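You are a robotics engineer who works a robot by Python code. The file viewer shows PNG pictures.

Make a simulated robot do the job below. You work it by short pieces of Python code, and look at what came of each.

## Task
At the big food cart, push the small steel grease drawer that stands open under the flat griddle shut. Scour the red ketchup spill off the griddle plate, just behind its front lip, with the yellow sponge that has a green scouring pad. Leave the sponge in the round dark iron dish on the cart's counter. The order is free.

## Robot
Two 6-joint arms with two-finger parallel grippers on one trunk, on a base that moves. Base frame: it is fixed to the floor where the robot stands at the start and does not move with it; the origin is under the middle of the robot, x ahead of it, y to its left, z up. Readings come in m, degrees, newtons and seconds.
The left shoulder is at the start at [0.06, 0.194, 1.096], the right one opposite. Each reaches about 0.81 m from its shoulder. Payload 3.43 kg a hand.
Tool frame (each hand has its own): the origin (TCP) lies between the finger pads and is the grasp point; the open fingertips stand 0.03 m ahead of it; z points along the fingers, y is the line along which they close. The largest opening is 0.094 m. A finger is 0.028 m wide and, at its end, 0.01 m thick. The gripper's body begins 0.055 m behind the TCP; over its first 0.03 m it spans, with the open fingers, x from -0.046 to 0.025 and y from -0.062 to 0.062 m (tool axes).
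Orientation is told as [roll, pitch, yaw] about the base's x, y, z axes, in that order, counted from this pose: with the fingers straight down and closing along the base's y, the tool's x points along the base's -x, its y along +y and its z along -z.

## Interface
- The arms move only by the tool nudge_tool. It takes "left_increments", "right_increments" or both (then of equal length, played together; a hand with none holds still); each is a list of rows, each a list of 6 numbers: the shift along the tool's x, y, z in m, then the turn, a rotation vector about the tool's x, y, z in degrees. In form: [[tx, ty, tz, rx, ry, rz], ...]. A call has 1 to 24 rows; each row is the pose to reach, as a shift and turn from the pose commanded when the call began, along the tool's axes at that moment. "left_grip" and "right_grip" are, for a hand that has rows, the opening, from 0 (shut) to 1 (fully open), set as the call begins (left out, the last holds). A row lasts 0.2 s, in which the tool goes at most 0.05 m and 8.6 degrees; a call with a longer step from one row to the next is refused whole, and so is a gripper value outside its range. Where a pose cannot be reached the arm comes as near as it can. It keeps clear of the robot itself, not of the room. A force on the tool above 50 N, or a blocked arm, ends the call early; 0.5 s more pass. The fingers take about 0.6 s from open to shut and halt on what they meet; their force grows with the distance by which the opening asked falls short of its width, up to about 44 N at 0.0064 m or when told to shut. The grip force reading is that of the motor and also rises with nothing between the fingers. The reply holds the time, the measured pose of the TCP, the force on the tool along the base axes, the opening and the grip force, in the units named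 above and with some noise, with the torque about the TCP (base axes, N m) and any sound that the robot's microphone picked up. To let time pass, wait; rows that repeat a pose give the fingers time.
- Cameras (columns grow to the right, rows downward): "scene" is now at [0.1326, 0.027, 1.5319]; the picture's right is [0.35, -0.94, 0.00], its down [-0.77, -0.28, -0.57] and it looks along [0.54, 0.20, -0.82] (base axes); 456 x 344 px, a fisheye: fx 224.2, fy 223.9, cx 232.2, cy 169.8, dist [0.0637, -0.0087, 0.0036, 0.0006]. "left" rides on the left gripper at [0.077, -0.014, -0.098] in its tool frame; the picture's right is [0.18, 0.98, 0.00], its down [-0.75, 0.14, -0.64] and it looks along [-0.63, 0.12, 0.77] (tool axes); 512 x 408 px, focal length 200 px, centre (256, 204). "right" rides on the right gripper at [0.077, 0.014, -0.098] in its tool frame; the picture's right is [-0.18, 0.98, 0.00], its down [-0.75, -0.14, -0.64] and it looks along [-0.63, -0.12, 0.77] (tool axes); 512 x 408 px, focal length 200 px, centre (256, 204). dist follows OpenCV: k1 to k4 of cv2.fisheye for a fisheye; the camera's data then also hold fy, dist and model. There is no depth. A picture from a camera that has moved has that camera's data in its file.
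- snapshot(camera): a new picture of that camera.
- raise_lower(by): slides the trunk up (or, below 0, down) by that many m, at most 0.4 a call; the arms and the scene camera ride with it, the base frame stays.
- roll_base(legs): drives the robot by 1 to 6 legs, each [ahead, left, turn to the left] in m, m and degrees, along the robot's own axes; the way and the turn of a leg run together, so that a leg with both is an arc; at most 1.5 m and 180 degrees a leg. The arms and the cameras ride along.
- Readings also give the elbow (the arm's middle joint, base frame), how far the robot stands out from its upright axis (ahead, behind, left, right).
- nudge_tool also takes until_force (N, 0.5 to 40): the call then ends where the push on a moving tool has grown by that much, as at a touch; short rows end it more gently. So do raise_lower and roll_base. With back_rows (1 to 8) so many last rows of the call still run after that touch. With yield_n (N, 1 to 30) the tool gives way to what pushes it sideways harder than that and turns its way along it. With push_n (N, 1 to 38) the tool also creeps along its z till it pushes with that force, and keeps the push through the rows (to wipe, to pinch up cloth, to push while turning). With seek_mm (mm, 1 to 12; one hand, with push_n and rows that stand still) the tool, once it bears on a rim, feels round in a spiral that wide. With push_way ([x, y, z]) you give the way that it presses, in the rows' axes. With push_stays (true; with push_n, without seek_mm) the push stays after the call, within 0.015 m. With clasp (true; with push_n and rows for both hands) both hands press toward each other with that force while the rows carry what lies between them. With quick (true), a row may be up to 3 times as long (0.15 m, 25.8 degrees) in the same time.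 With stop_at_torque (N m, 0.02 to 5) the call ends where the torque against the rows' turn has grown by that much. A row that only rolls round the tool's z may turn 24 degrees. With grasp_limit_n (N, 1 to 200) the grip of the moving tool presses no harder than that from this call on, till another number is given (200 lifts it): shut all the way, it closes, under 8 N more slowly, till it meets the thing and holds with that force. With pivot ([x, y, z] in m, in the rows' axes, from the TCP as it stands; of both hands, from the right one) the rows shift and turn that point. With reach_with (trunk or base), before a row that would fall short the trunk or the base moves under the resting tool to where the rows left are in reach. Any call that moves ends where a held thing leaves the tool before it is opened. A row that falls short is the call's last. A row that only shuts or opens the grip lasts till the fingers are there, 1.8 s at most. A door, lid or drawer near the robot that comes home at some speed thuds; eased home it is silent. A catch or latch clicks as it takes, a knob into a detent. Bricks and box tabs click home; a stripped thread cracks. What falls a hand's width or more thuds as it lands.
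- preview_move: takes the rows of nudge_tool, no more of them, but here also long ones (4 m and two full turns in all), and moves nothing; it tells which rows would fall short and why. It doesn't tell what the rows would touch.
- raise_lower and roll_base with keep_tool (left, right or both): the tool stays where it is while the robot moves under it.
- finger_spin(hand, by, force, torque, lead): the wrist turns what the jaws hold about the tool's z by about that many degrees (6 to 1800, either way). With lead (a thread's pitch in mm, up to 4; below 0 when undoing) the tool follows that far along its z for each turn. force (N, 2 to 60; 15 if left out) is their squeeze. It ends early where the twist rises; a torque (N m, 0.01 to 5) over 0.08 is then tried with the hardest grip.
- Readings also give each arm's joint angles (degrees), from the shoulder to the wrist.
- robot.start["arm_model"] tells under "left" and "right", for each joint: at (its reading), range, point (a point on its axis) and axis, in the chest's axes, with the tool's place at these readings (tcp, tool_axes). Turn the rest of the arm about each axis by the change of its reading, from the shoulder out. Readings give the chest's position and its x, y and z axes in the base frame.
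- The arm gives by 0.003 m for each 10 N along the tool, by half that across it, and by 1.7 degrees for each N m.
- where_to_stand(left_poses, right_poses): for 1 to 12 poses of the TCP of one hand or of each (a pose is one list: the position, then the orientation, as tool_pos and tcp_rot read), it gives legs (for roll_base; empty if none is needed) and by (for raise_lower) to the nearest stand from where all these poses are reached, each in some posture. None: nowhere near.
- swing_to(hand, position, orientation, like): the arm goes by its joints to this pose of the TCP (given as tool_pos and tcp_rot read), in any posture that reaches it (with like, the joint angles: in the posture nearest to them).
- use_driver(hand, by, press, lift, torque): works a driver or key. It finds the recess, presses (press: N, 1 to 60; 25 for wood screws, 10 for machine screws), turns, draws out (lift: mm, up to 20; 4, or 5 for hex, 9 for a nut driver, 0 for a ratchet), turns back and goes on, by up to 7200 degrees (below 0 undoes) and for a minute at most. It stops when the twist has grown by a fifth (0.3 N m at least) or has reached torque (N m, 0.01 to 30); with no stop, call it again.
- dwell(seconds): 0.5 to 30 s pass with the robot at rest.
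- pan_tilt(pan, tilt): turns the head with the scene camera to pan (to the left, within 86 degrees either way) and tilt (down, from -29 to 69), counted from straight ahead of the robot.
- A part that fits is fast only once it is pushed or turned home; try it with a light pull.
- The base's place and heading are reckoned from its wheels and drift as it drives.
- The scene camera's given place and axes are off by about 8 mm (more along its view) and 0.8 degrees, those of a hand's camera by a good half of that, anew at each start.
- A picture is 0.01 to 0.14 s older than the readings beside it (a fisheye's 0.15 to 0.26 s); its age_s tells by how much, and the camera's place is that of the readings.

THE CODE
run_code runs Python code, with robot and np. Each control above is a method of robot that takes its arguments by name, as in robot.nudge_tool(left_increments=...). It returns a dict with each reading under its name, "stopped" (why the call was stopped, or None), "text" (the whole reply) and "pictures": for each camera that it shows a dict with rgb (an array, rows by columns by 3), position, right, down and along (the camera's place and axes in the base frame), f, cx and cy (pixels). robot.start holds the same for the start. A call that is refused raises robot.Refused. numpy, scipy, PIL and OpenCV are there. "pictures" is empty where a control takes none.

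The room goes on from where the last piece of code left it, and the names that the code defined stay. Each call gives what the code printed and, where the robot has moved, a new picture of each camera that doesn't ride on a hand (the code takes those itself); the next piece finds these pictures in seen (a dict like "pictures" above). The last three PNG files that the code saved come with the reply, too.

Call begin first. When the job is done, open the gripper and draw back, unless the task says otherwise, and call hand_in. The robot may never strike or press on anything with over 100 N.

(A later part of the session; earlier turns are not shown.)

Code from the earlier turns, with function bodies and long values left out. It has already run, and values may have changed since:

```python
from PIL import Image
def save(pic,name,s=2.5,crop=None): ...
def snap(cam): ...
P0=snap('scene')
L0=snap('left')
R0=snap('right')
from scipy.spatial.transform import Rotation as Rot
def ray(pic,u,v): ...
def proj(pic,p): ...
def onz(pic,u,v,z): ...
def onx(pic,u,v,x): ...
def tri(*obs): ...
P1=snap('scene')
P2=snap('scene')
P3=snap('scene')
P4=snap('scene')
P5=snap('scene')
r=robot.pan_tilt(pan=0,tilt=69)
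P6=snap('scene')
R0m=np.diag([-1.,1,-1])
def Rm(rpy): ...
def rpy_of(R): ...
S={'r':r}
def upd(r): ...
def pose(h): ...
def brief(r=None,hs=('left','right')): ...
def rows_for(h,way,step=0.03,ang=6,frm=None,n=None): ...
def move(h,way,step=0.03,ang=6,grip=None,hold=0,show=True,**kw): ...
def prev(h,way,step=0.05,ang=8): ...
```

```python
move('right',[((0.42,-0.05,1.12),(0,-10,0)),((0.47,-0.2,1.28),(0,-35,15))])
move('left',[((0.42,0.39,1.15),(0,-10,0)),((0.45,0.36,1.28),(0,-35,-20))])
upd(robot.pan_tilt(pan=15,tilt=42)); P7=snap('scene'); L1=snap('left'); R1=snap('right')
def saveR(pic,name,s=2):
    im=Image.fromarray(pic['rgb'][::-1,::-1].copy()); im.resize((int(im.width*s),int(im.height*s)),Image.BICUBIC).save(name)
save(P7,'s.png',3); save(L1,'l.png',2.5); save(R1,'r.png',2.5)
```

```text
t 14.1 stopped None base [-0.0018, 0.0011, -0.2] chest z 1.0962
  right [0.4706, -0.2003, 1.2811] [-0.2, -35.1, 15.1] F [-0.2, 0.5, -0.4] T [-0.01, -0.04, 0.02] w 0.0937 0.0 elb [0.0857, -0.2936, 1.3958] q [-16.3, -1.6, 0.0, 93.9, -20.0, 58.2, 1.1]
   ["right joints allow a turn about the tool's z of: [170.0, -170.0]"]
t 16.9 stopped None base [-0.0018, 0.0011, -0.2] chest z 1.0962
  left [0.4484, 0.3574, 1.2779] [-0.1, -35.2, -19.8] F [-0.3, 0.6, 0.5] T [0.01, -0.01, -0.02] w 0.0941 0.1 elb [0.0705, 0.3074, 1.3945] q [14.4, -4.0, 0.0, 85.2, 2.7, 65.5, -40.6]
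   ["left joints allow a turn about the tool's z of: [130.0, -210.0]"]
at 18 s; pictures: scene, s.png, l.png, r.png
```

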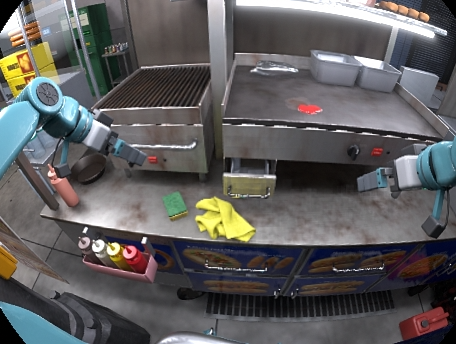

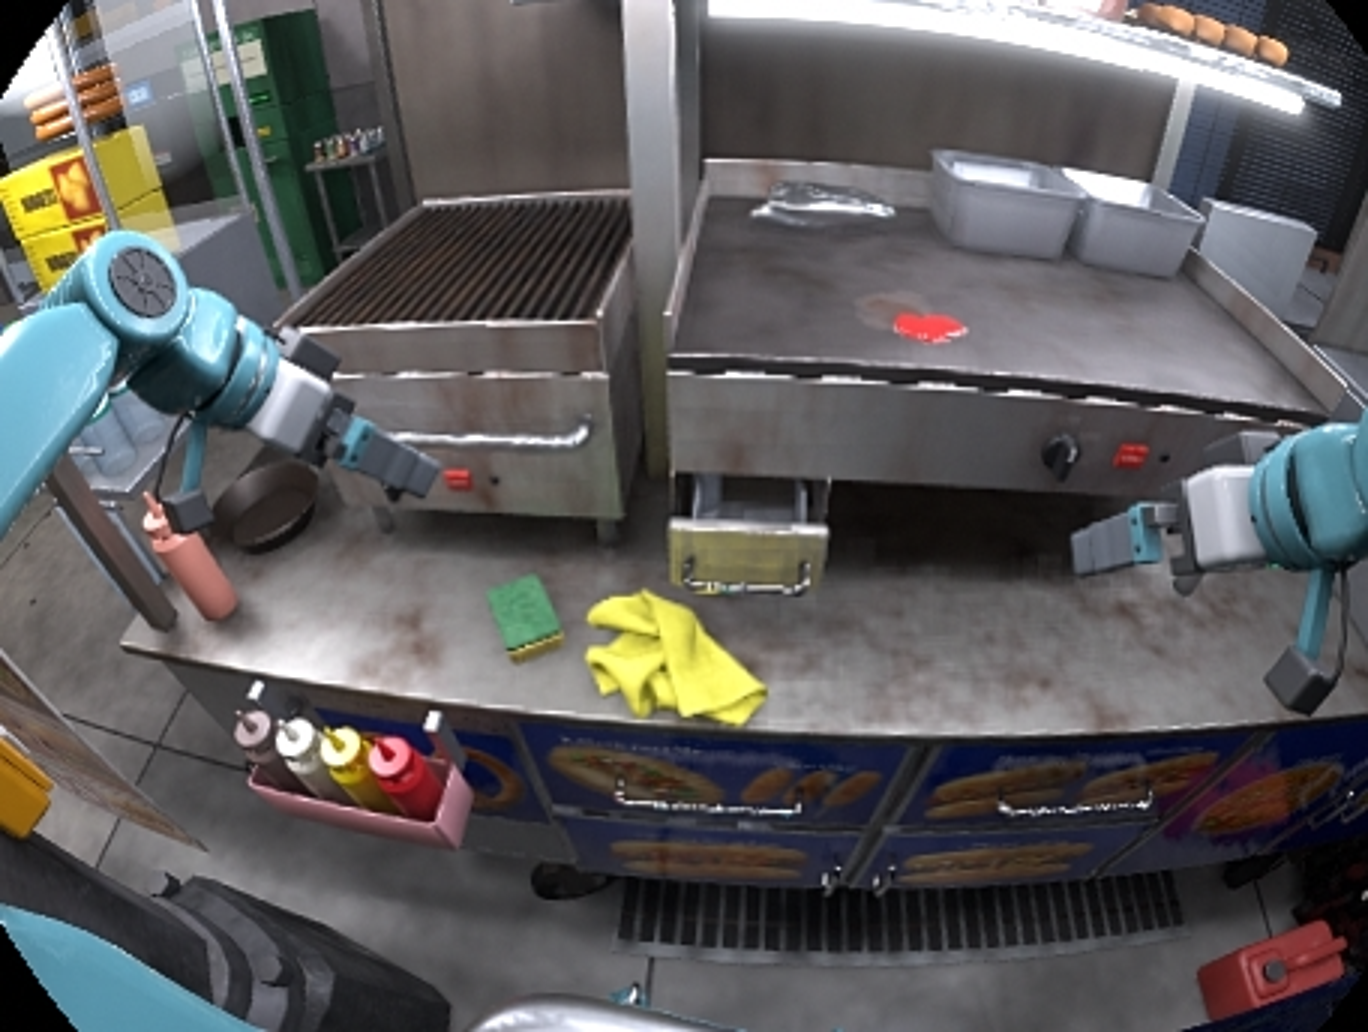

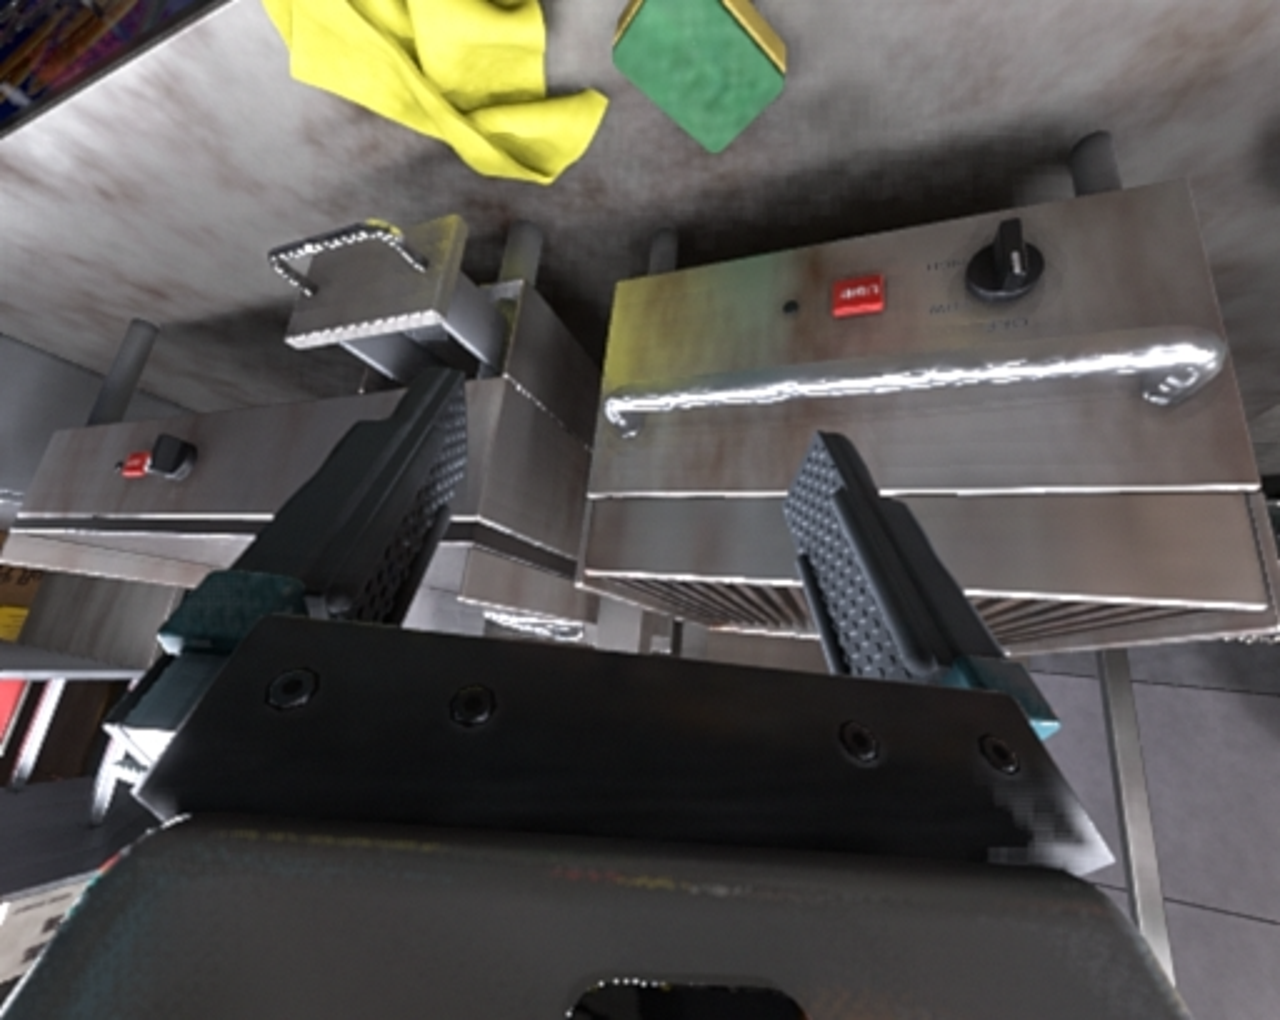

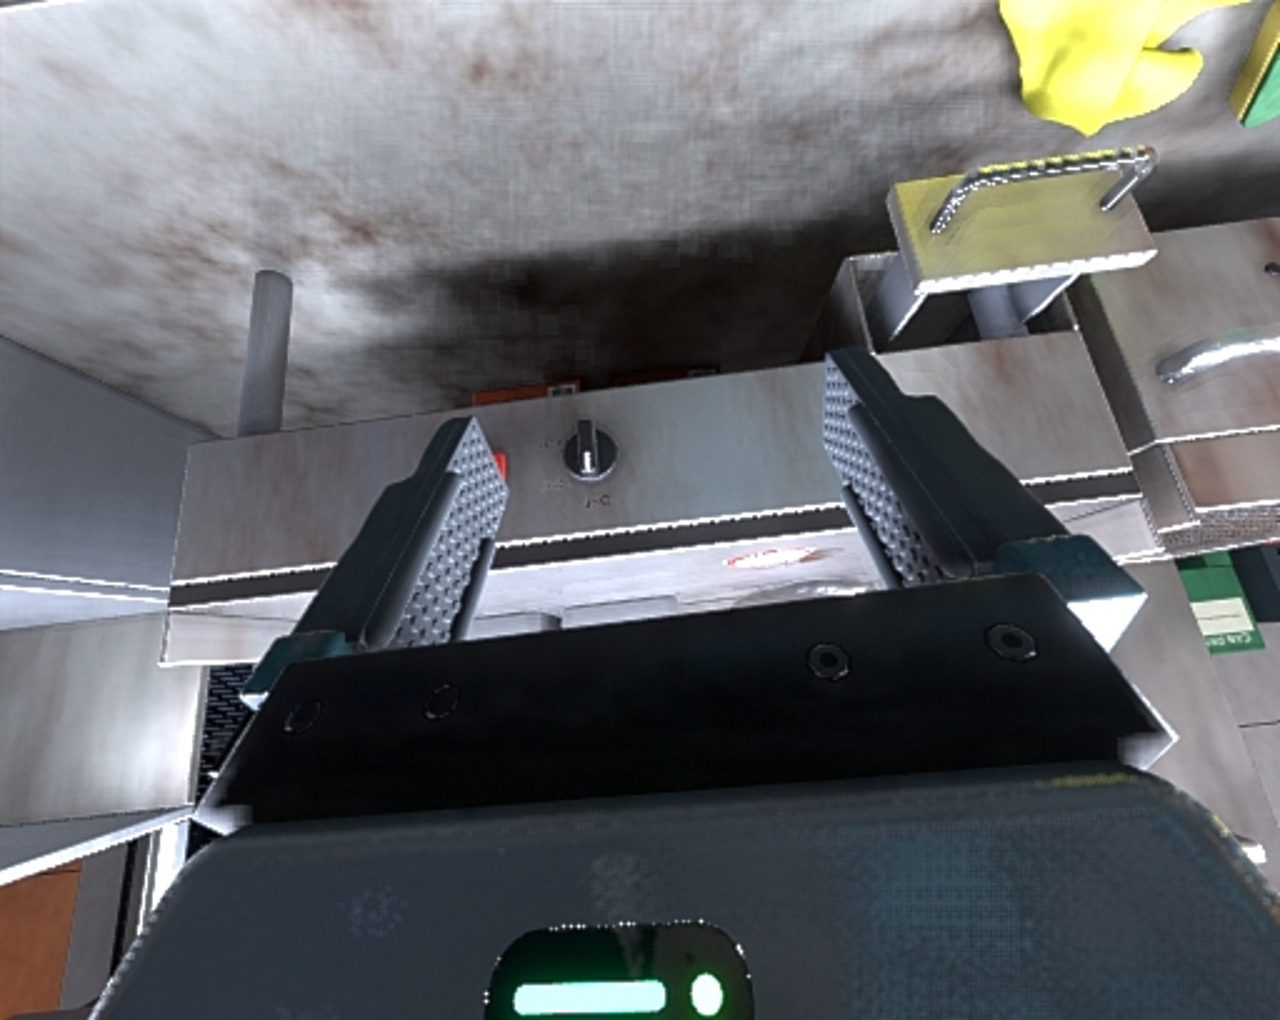

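```python
TH=10.3
def C(p):
    t=np.radians(TH); p=np.array(p); return np.array([p[0]*np.cos(t)+p[1]*np.sin(t),-p[0]*np.sin(t)+p[1]*np.cos(t),p[2]]).round(4)
def B(a,b,z):
    t=np.radians(TH); return np.array([a*np.cos(t)-b*np.sin(t),a*np.sin(t)+b*np.cos(t),z])
def T(name,*o):
    p,e=tri(*[(P,u/s,v/s) for P,u,v,s in o]); print(name,p,'cart',C(p),e); return p
T('drawer TL',(L1,437,314,2.5),(R1,1156,252,2.5),(P7,669,526,3))
T('drawer TR',(L1,286,341,2.5),(R1,921,285,2.5),(P7,829,535,3))
T('drawer BL',(L1,457,214,2.5),(P7,670,584,3))
T('drawer BR',(R1,895,183,2.5),(P7,820,587,3))
T('handle L root',(L1,422,268,2.5),(R1,1106,206,2.5),(P7,690,564,3))
T('handle R root',(L1,310,292,2.5),(R1,936,229,2.5),(P7,804,568,3))
T('handle L corner',(L1,385,226,2.5),(R1,1149,153,2.5),(P7,688,585,3))
T('handle R corner',(L1,273,255,2.5),(R1,972,176,2.5),(P7,803,591,3))
T('griddle bottom L',(L1,503,377,2.5),(R1,1079,331,2.5),(P7,672,471,3))
T('griddle top L',(L1,477,518,2.5),(R1,1131,468,2.5),(P7,668,372,3))
T('plate L',(L1,471,543,2.5),(R1,1141,494,2.5),(P7,668,355,3))
T('griddle top R',(L1,18,516,2.5),(R1,171,583,2.5))
T('griddle bot R',(L1,56,430,2.5),(R1,190,445,2.5))
T('spill',(R1,770,558,2.5),(P7,931,327,3))
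T('knob',(L1,172,455,2.5),(R1,590,452,2.5),(P7,1060,455,3))
T('sponge far',(L1,714,155,2.5),(P7,535,573,3))
T('sponge left',(L1,787,78,2.5),(P7,486,592,3))
T('sponge right',(L1,612,52,2.5),(P7,562,630,3),(R1,1243,125,2.5))
T('grill handle R',(L1,615,410,2.5),(P7,580,440,3))
T('grill BR',(L1,617,281,2.5),(P7,622,519,3))
T('grill top R',(L1,583,574,2.5),(P7,598,320,3))
T('leg',(L1,145,322,2.5),(R1,272,272,2.5))
print('dish',[C(onz(P7,u/3,v/3,0.97)) for u,v in((215,510),(320,480),(280,458),(255,535))])
print('bottle',C(onz(P7,218/3,605/3,0.93)),'post',C(onz(P7,163/3,625/3,0.93)))
```

```text
drawer TL [0.5844 0.1699 1.1102] cart [0.6054 0.0627 1.1102] [0.0031, 0.0066, 0.0037]
drawer TR [0.6099 0.0206 1.1114] cart [ 0.6038 -0.0888  1.1114] [0.0019, 0.0057, 0.0039]
drawer BL [0.5838 0.1693 1.0321] cart [0.6047 0.0622 1.0321] [0.0009, 0.0009]
drawer BR [0.6057 0.0186 1.0354] cart [ 0.5993 -0.09    1.0354] [0.0085, 0.0085]
handle L root [0.5834 0.1484 1.0704] cart [0.6005 0.0417 1.0704] [0.0045, 0.004, 0.001]
handle R root [0.6019 0.0377 1.0721] cart [ 0.5989 -0.0705  1.0721] [0.0026, 0.0045, 0.0019]
handle L corner [0.5525 0.1423 1.0674] cart [0.569  0.0412 1.0674] [0.0022, 0.0067, 0.0045]
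handle R corner [0.5691 0.0356 1.0691] cart [ 0.5663 -0.0667  1.0691] [0.0014, 0.0073, 0.0063]
griddle bottom L [0.6544 0.187  1.1187] cart [0.6773 0.067  1.1187] [0.0013, 0.0051, 0.0038]
griddle top L [0.6556 0.1886 1.234 ] cart [0.6788 0.0683 1.234 ] [0.0019, 0.0056, 0.0038]
plate L [0.6549 0.188  1.2533] cart [0.678  0.0679 1.2533] [0.0017, 0.0047, 0.0032]
griddle top R [ 0.7826 -0.5306  1.2346] cart [ 0.6751 -0.662   1.2346] [0.0043, 0.0043]
griddle bot R [ 0.7814 -0.5297  1.1169] cart [ 0.6741 -0.6609  1.1169] [0.0025, 0.0025]
spill [ 0.782  -0.046   1.2561] cart [ 0.7612 -0.1851  1.2561] [0.0044, 0.0044]
knob [ 0.7106 -0.1992  1.1757] cart [ 0.6635 -0.323   1.1757] [0.0026, 0.0059, 0.0072]
sponge far [0.6089 0.346  0.9703] cart [0.661  0.2316 0.9703] [0.0011, 0.0011]
sponge left [0.5677 0.3928 0.9656] cart [0.6288 0.285  0.9656] [0.0015, 0.0015]
sponge right [0.5499 0.2851 0.9802] cart [0.592  0.1822 0.9802] [0.0178, 0.014, 0.0308]
grill handle R [0.6522 0.2833 1.1479] cart [0.6923 0.1621 1.1479] [0.0013, 0.0013]
grill BR [0.686  0.26   1.0088] cart [0.7214 0.1332 1.0088] [0.0015, 0.0015]
grill top R [0.6866 0.2656 1.267 ] cart [0.723  0.1386 1.267 ] [0.0006, 0.0006]
leg [ 0.7975 -0.4881  0.934 ] cart [ 0.6974 -0.6228  0.934 ] [0.0059, 0.0059]
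dish [array([0.7295, 0.7704, 0.97  ]), array([0.8095, 0.6148, 0.97  ]), array([0.8578, 0.7226, 0.97  ]), array([0.6864, 0.6605, 0.97  ])]
bottle [0.587  0.6874 0.93  ] post [0.5388 0.7622 0.93  ]
at 18 s; pictures: none, as the robot has not moved
```

```python
way=[(B(0.44,-0.12,1.17),(0,-55,TH)),(B(0.48,-0.013,1.076),(0,-75,TH))]
t=prev('right',way)
if 'every row' in t:
    move('right',way,grip=0.0)
    R2=snap('right'); saveR(R2,'r.png',2.5)
    P8=snap('scene'); save(P8,'s.png',6,(170,120,370,270))
print(S['r']['stands out'])
```

```text
right hand would fall short: row 7 (row 7: the arm would meet the robot's body; short by 0.011 m and 1.0 degrees; the last pose is in reach with the trunk moved by -0.05 m; with reach_with the robot looks for a place from which the rows are in reach)
[0.512, 0.312, 0.452, 0.365]
at 18 s; pictures: scene
```

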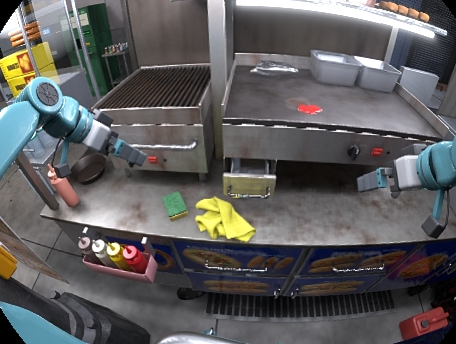

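```python
from scipy.optimize import least_squares
AM=robot.start['arm_model']
def fk(h,q):
    m=AM[h]; R=np.eye(3); t=np.zeros(3); pts=[]
    for i in range(7):
        p=np.array(m['point'][i]); a=np.array(m['axis'][i]); pts.append(R@p+t)
        if np.linalg.norm(a)<.5: continue
        Ri=Rot.from_rotvec(a/np.linalg.norm(a)*np.radians(q[i]-m['at'][i])).as_matrix()
        t=t+R@(p-Ri@p); R=R@Ri
    return R@np.array(m['tcp'])+t, R@np.array(m['tool_axes']).T, pts
def ik(h,p,R,base=(0,0,0),cz=1.096,q0=None):
    Rb=Rot.from_euler('z',base[2],degrees=True).as_matrix(); o=np.array([base[0],base[1],cz])
    pl=Rb.T@(np.array(p)-o); Rl=Rb.T@(R if np.shape(R)==(3,3) else Rm(R)); idx=[0,1,3,4,5,6]
    rg=np.array(AM[h]['range'])[idx]; q0=np.array(q0 if q0 is not None else S['r'][h+'_joint angles'],float)
    def f(x):
        q=np.zeros(7); q[idx]=x; a,b,_=fk(h,q)
        return np.r_[(a-pl)*10,Rot.from_matrix(b.T@Rl).as_rotvec()]
    s=least_squares(f,np.clip(q0[idx],rg[:,0]+.1,rg[:,1]-.1),bounds=(rg[:,0],rg[:,1]))
    q=np.zeros(7); q[idx]=s.x; pts=fk(h,q)[2]
    return q.round(0),round(float(np.linalg.norm(s.fun[:3])/10),4),(Rb@pts[3]+o).round(3)
print(fk('right',S['r']['right_joint angles'])[0]+S['r']['chest position'])
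for pit in (-55,-65,-75):
  for yaw in (TH,TH+15):
    for a in (0.49,0.62):
        print(pit,yaw,a,ik('right',B(a,-0.013,1.08),(0,pit,yaw)))
for pit in (-55,-65):
    prev('right',[(B(0.47,-0.12,1.17),(0,-50,TH)),(B(0.50,-0.013,1.085),(0,pit,TH)),(B(0.62,-0.013,1.085),None)])
```

```text
[ 0.4702 -0.201   1.2808]
-55 10.3 0.49 (array([ -45.,   33.,    0.,  119., -108.,   40.,  122.]), 0.0, array([ 0.205, -0.143,  1.377]))
-55 10.3 0.62 (array([-36.,  48.,   0.,  89., -95.,  32.,  98.]), 0.0, array([ 0.271, -0.115,  1.324]))
-55 25.3 0.49 (array([ -39.,   29.,    0.,  123., -127.,   27.,  126.]), 0.0, array([ 0.206, -0.173,  1.381]))
-55 25.3 0.62 (array([ -31.,   45.,    0.,   92., -103.,   16.,   93.]), 0.0, array([ 0.274, -0.142,  1.329]))
-65 10.3 0.49 (array([ -46.,   36.,    0.,  124., -125.,   50.,  139.]), 0.0, array([ 0.211, -0.132,  1.372]))
-65 10.3 0.62 (array([ -36.,   49.,    0.,   95., -122.,   38.,  124.]), 0.0, array([ 0.273, -0.113,  1.322]))
-65 25.3 0.49 (array([-38.,  31.,   0., 128.,  32., -40., -34.]), 0.0, array([ 0.215, -0.167,  1.376]))
-65 25.3 0.62 (array([-30.,  45.,   0.,  99.,  33., -24., -44.]), 0.0, array([ 0.277, -0.144,  1.327]))
-75 10.3 0.49 (array([ -45.,   40.,    0.,  128., -136.,   63.,  150.]), 0.0, array([ 0.223, -0.116,  1.361]))
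-75 10.3 0.62 (array([-35.,  51.,   0., 100.,  41., -48., -41.]), 0.0, array([ 0.28 , -0.107,  1.313]))
-75 25.3 0.49 (array([-37.,  35.,   0., 132.,  21., -56., -24.]), 0.0, array([ 0.231, -0.155,  1.365]))
-75 25.3 0.62 (array([-29.,  47.,   0., 103.,  15., -38., -28.]), 0.0, array([ 0.285, -0.142,  1.318]))
every row is in reach
every row is in reach
at 18 s; pictures: scene
```

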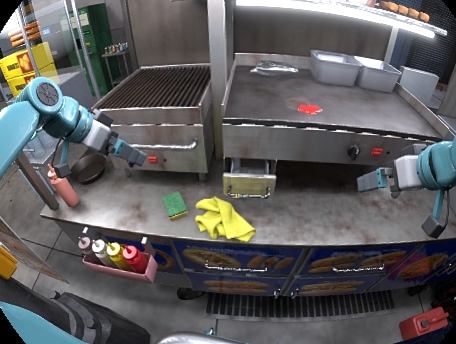

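```python
move('right',[(B(0.47,-0.12,1.17),(0,-50,TH)),(B(0.50,-0.013,1.083),(0,-65,TH))],grip=0.0,step=0.02,ang=4)
R2=snap('right'); saveR(R2,'r.png',2.5)
P8=snap('scene'); save(P8,'s.png',6,(170,120,370,270))
```

```text
t 22.5 stopped None base [-0.0018, 0.0011, -0.2] chest z 1.0962
  right [0.4923, 0.0763, 1.0828] [0.4, -64.8, 9.8] F [0.4, 0.8, 0.0] T [0.0, 0.01, -0.03] w 0.0 34.0 elb [0.2163, -0.1328, 1.3692] q [-44.8, 36.2, 0.0, 122.3, -124.2, 49.0, 138.0]
   ["right joints allow a turn about the tool's z of: [30.0, -310.0]"]
at 22 s; pictures: scene, r.png, s.png
```

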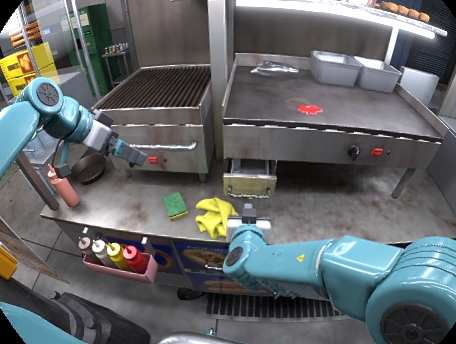

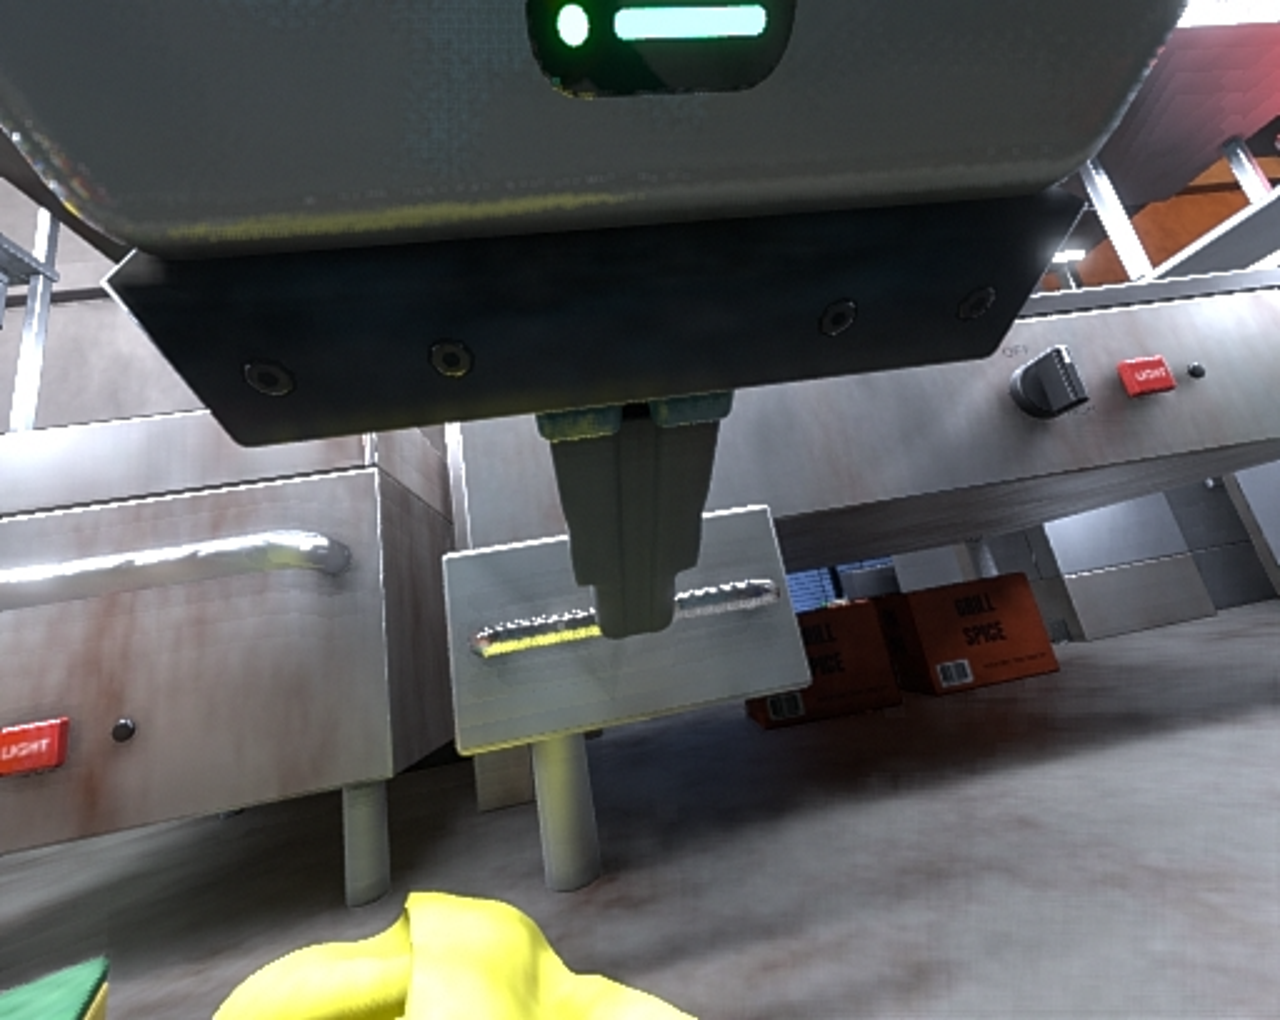

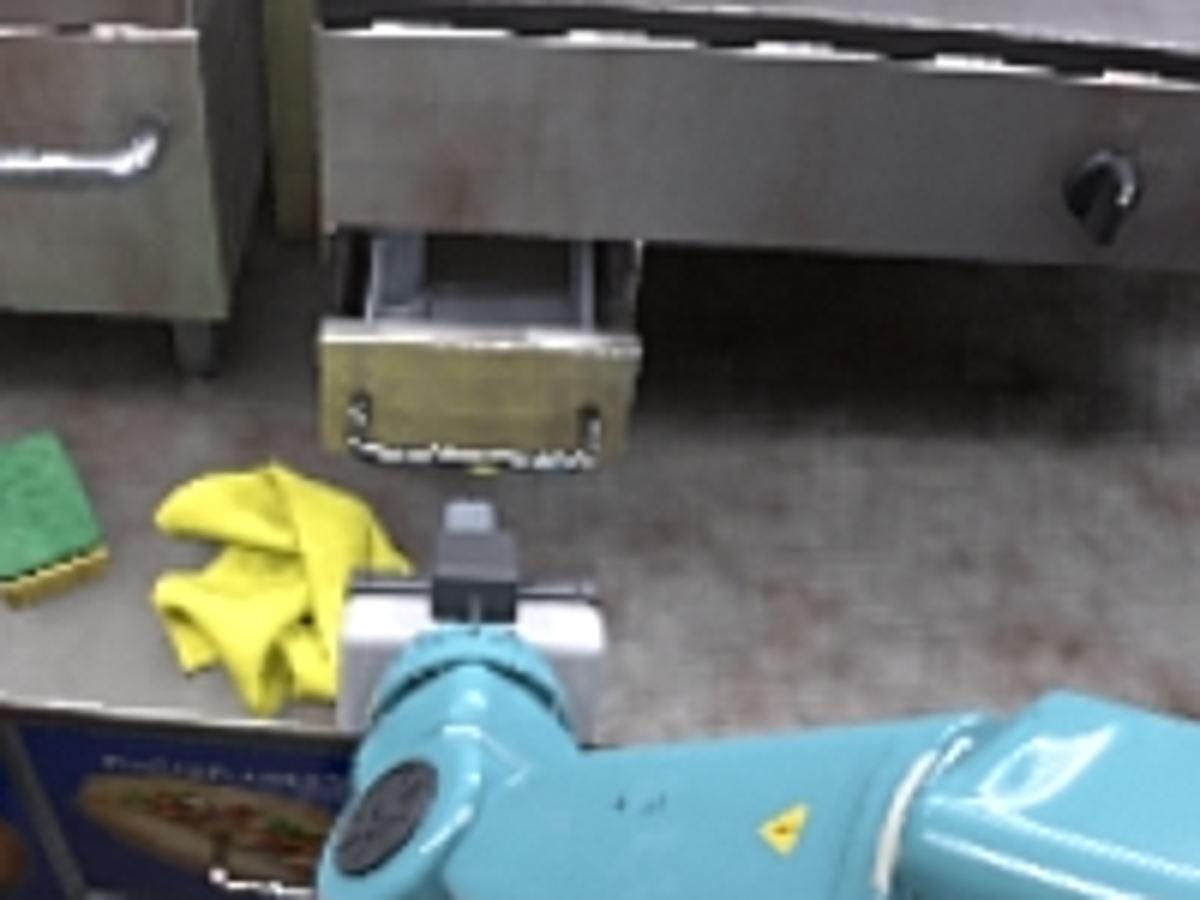

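```python
def ona(pic,u,v,a):
    o,d=ray(pic,u,v); n=B(1,0,0); return o+d*(a-o@n)/(d@n)
def unR(u,v,s=2.5): return (512-u/s-0.5,408-v/s-0.5)
print('handle',C(ona(R2,*unR(630,617),0.567)),'TL',C(ona(R2,*unR(443,555),0.603)),'BL',C(ona(R2,*unR(457,753),0.603)))
hz=C(ona(R2,*unR(630,617),0.567))[2]
if abs(hz-1.068)<0.007:
    r=move('right',[(B(0.57,-0.013,1.083),(0,-65,TH))],step=0.005,until_force=14)
    print(C(r['right_tool_pos']))
    R3=snap('right'); saveR(R3,'r.png',2)
```

```text
handle [ 0.567  -0.0112  1.0602] TL [0.603  0.0634 1.1018] BL [0.603  0.0637 1.0204]
at 22 s; pictures: none, as the robot has not moved
```

```python
move('right',[(B(0.515,-0.012,1.076),(0,-65,TH))])
r=move('right',[(B(0.575,-0.012,1.076),(0,-65,TH))],step=0.005,until_force=14)
print(C(r['right_tool_pos']))
R3=snap('right'); saveR(R3,'r.png',2)
P8=snap('scene'); save(P8,'s.png',6,(170,120,370,270))
```

```text
t 23.2 stopped None base [-0.0018, 0.0011, -0.2] chest z 1.0962
  right [0.51, 0.0792, 1.0756] [0.4, -64.7, 9.8] F [-0.3, 0.4, 0.0] T [0.03, -0.02, -0.04] w 0.0 34.1 elb [0.2234, -0.1257, 1.3616] q [-43.1, 38.6, 0.0, 119.0, -125.4, 47.9, 137.5]
   ["right joints allow a turn about the tool's z of: [30.0, -310.0]"]
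t 26.0 stopped None base [-0.0018, 0.0011, -0.2] chest z 1.0962
  right [0.5679, 0.0914, 1.0754] [-0.8, -65.2, 11.3] F [0.2, 0.1, 0.3] T [0.05, -0.01, 0.01] w 0.0 34.3 elb [0.2548, -0.1165, 1.3413] q [-38.7, 44.4, 0.0, 106.2, -125.4, 42.5, 130.8]
   ["right joints allow a turn about the tool's z of: [40.0, -300.0]"]
[ 0.5751 -0.0116  1.0754]
at 26 s; pictures: scene, r.png, s.png
```

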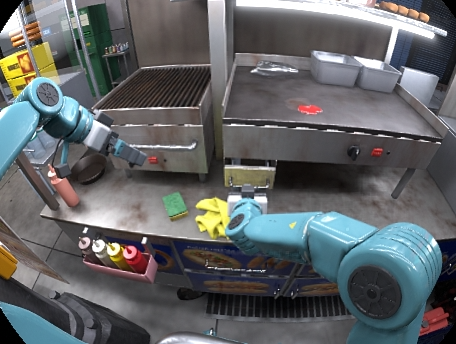

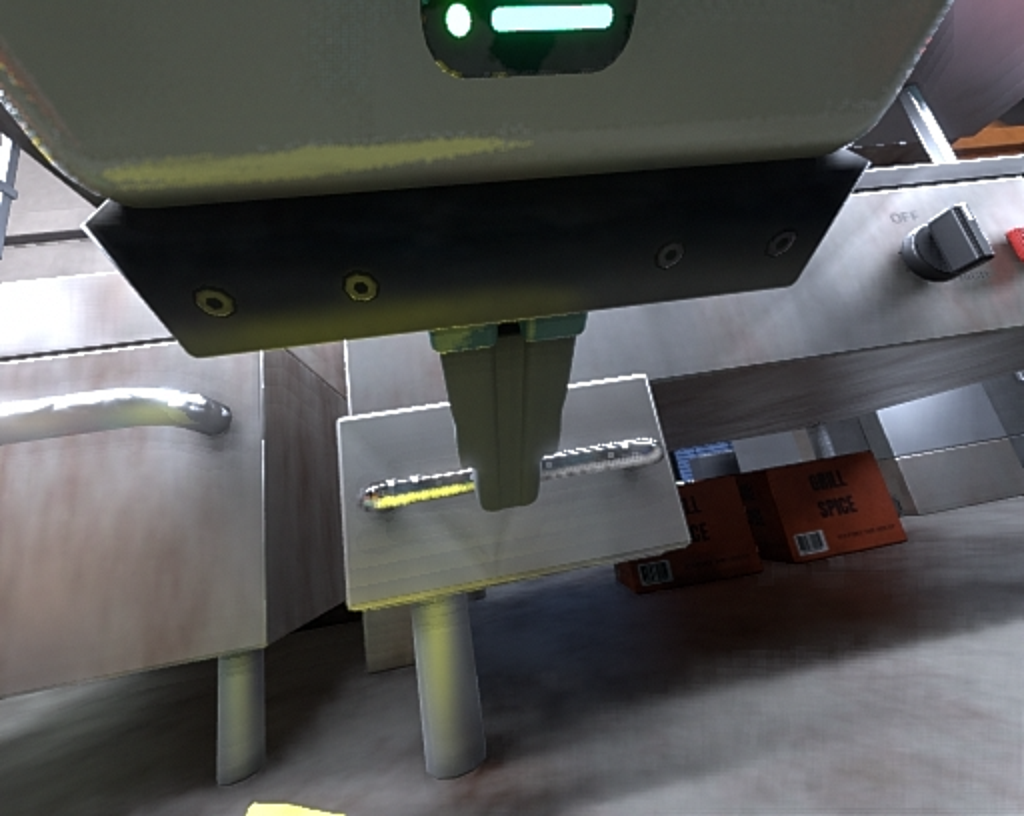

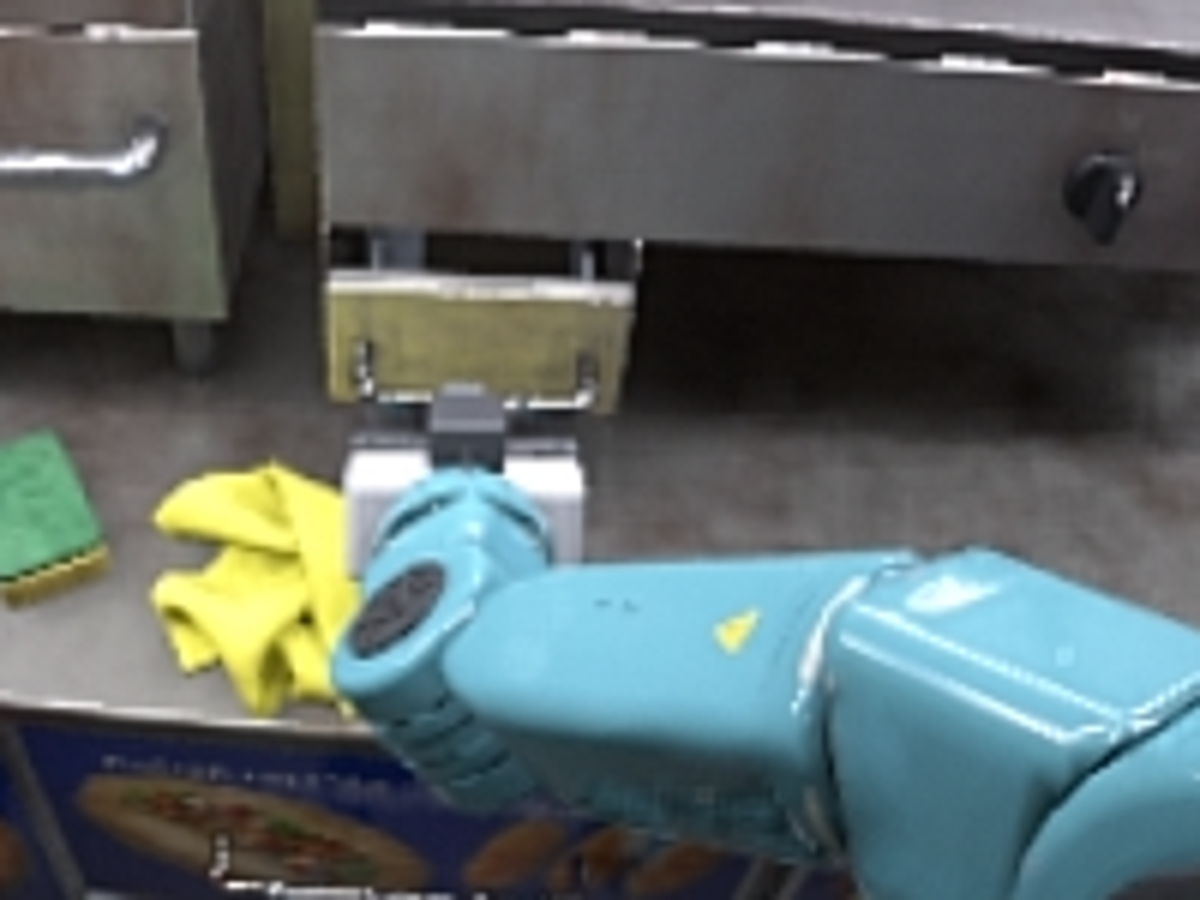

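```python
r=move('right',[(B(0.635,-0.012,1.076),(0,-65,TH))],step=0.003,until_force=8)
print(C(r['right_tool_pos']))
R3=snap('right'); saveR(R3,'r.png',2)
P8=snap('scene'); save(P8,'s.png',6,(170,120,370,270))
```

```text
t 28.6 stopped stopped in row 11 (right hand): the force on the tool changed by as much as was asked; the commanded pose now lies on the row's line, as far along as the tool got base [-0.0018, 0.0011, -0.2] chest z 1.0961
  right [0.5917, 0.0956, 1.0777] [-0.8, -65.3, 11.3] F [-2.1, -0.7, 1.9] T [0.01, 0.0, 0.0] w 0.0 34.3 elb [0.2634, -0.1158, 1.3282] q [-37.1, 46.7, 0.0, 100.7, -124.4, 40.0, 127.6]
   ["right joints allow a turn about the tool's z of: [40.0, -300.0]", 'heard: thud', "stopped in row 11 (right hand): the force on the tool changed by as much as was asked; the commanded pose now lies on the row's line, as far along as the tool got"]
[ 0.5993 -0.0117  1.0777]
at 29 s; pictures: scene, r.png, s.png
```

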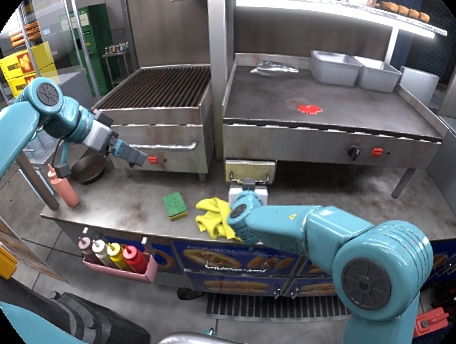

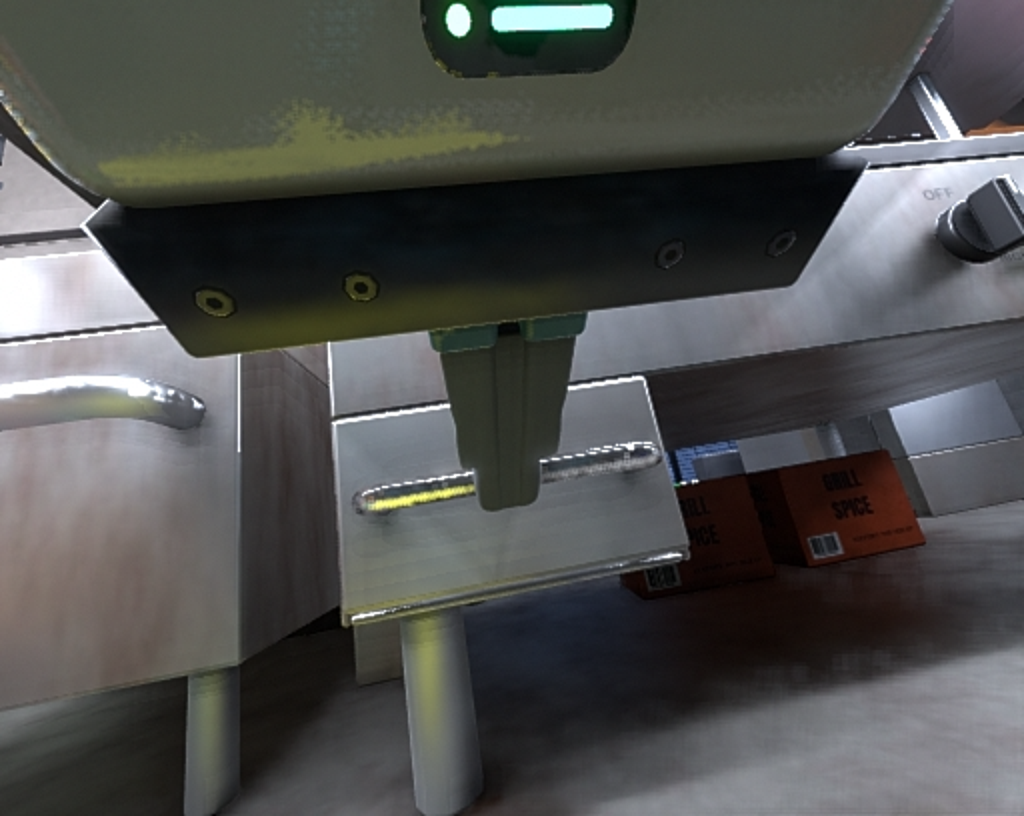

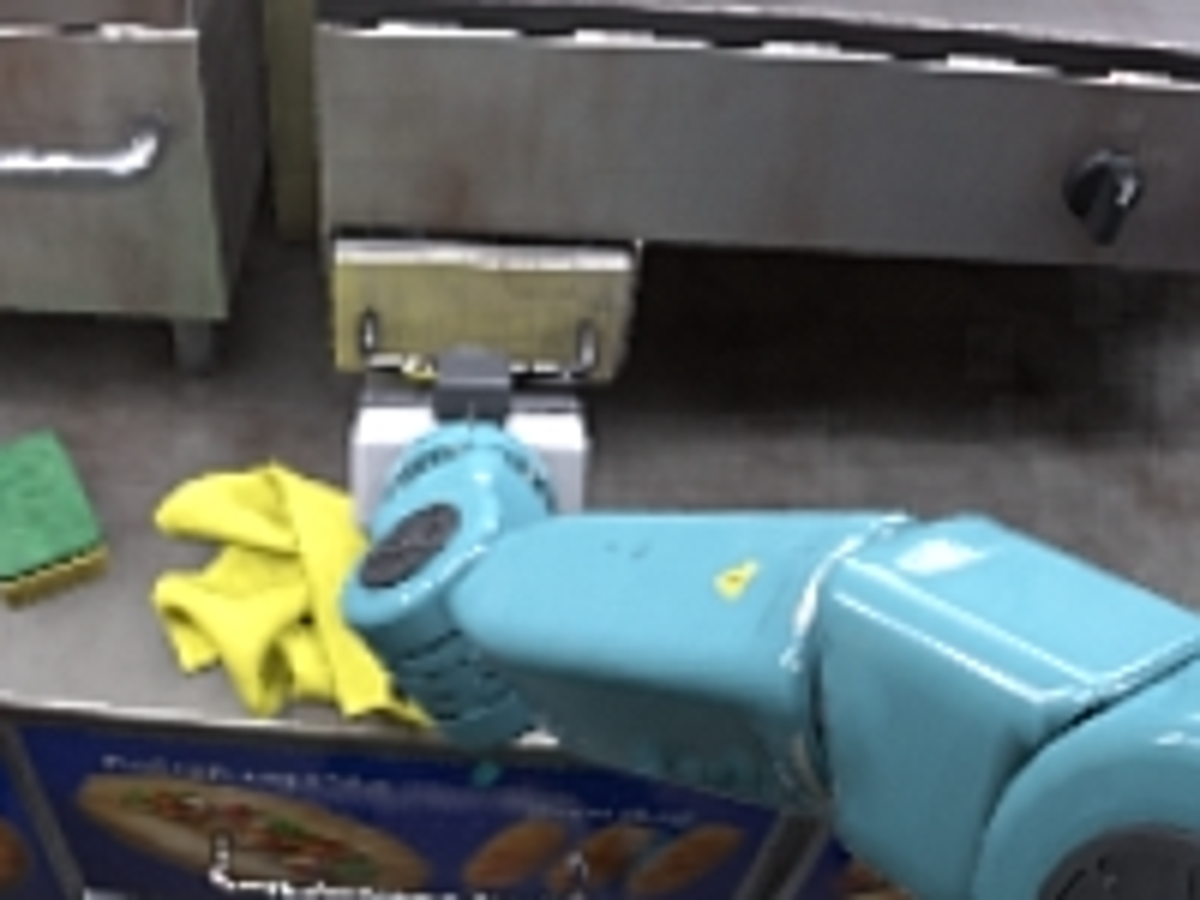

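```python
r=move('right',[(B(0.612,-0.012,1.077),(0,-65,TH))],step=0.001,until_force=8)
print(C(r['right_tool_pos']))
move('right',[(B(0.52,-0.012,1.085),(0,-65,TH))],step=0.015)
L2=snap('left'); im=Image.fromarray(L2['rgb'][::-1,::-1].copy()).crop((250,190,420,350)); im.resize((1020,960),Image.BICUBIC).save('l.png')
P8=snap('scene'); save(P8,'s.png',6,(170,120,370,270))
```

```text
t 30.2 stopped stopped in row 5 (right hand): the force on the tool changed by as much as was asked; the commanded pose now lies on the row's line, as far along as the tool got base [-0.0018, 0.0011, -0.2] chest z 1.0961
  right [0.5916, 0.0957, 1.0775] [0.1, -65.3, 10.0] F [-3.5, -2.0, 2.1] T [-0.03, 0.02, -0.01] w 0.0 33.9 elb [0.2648, -0.1166, 1.3315] q [-37.2, 46.9, 0.0, 100.4, -124.0, 40.2, 127.8]
   ["right joints allow a turn about the tool's z of: [40.0, -300.0]", "stopped in row 5 (right hand): the force on the tool changed by as much as was asked; the commanded pose now lies on the row's line, as far along as the tool got"]
[ 0.5992 -0.0116  1.0775]
t 32.0 stopped None base [-0.0018, 0.0011, -0.2] chest z 1.0971
  right [0.5138, 0.0821, 1.0836] [0.1, -64.7, 10.1] F [0.5, -0.5, 0.2] T [-0.01, 0.03, 0.0] w 0.0 33.8 elb [0.2246, -0.1292, 1.3609] q [-43.1, 38.1, 0.0, 117.7, -124.1, 46.9, 135.3]
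   ["right joints allow a turn about the tool's z of: [30.0, -300.0]"]
at 32 s; pictures: scene, l.png, s.png
```

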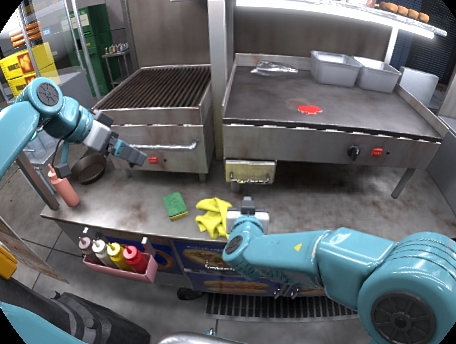

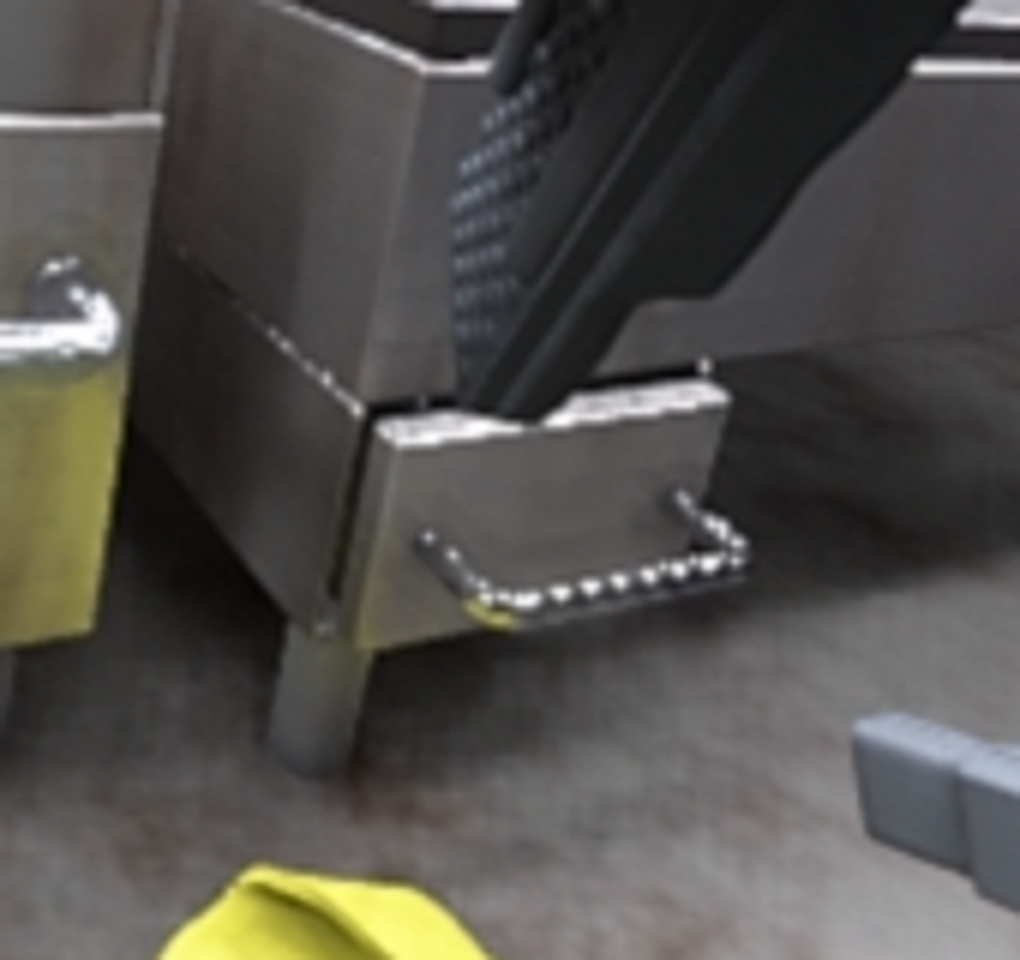

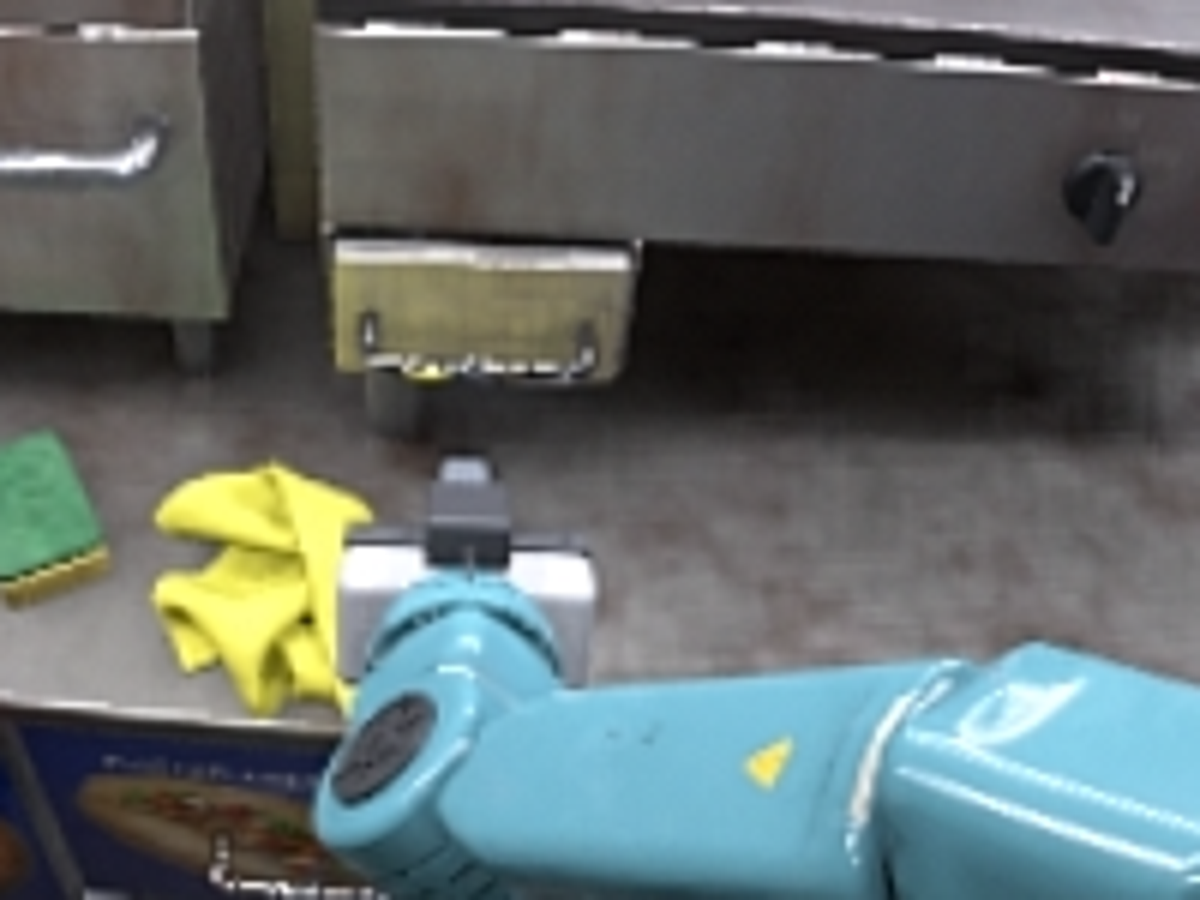

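```python
move('right',[(B(0.47,-0.12,1.17),(0,-50,TH)),((0.47,-0.2,1.30),(0,-35,15))],step=0.025,ang=5,grip=1.0)
way=[(B(0.53,0.45,1.26),(0,-15,35))]
print(ik('left',*way[0])); t=prev('left',way)
if 'every row' in t:
    move('left',way,ang=5)
    L3=snap('left'); saveR(L3,'l.png',2.5)
    upd(robot.pan_tilt(pan=45,tilt=45)); P9=snap('scene'); save(P9,'s.png',3)
```

```text
t 35.5 stopped None base [-0.0018, 0.0011, -0.2] chest z 1.0957
  right [0.4709, -0.2005, 1.3015] [0.0, -35.1, 15.1] F [0.8, -0.9, -0.4] T [0.03, -0.02, -0.01] w 0.0938 0.1 elb [0.0883, -0.2958, 1.4003] q [-17.5, -0.8, 0.0, 89.0, -19.7, 62.5, 0.8]
   ["right joints allow a turn about the tool's z of: [170.0, -170.0]"]
(array([ 27.,  20.,   0.,  42., -19.,  92.,   1.]), 0.0, array([0.189, 0.353, 1.343]))
every row is in reach
t 38.3 stopped None base [-0.0018, 0.0011, -0.2] chest z 1.0957
  left [0.4411, 0.5393, 1.2594] [-0.2, -14.9, 34.9] F [0.6, -0.2, 0.0] T [-0.01, -0.02, -0.02] w 0.0941 0.1 elb [0.1887, 0.3573, 1.3415] q [27.0, 20.9, 0.0, 41.1, -18.7, 92.7, 0.7]
   ["left joints allow a turn about the tool's z of: [170.0, -170.0]"]
at 40 s; pictures: scene, l.png, s.png
```

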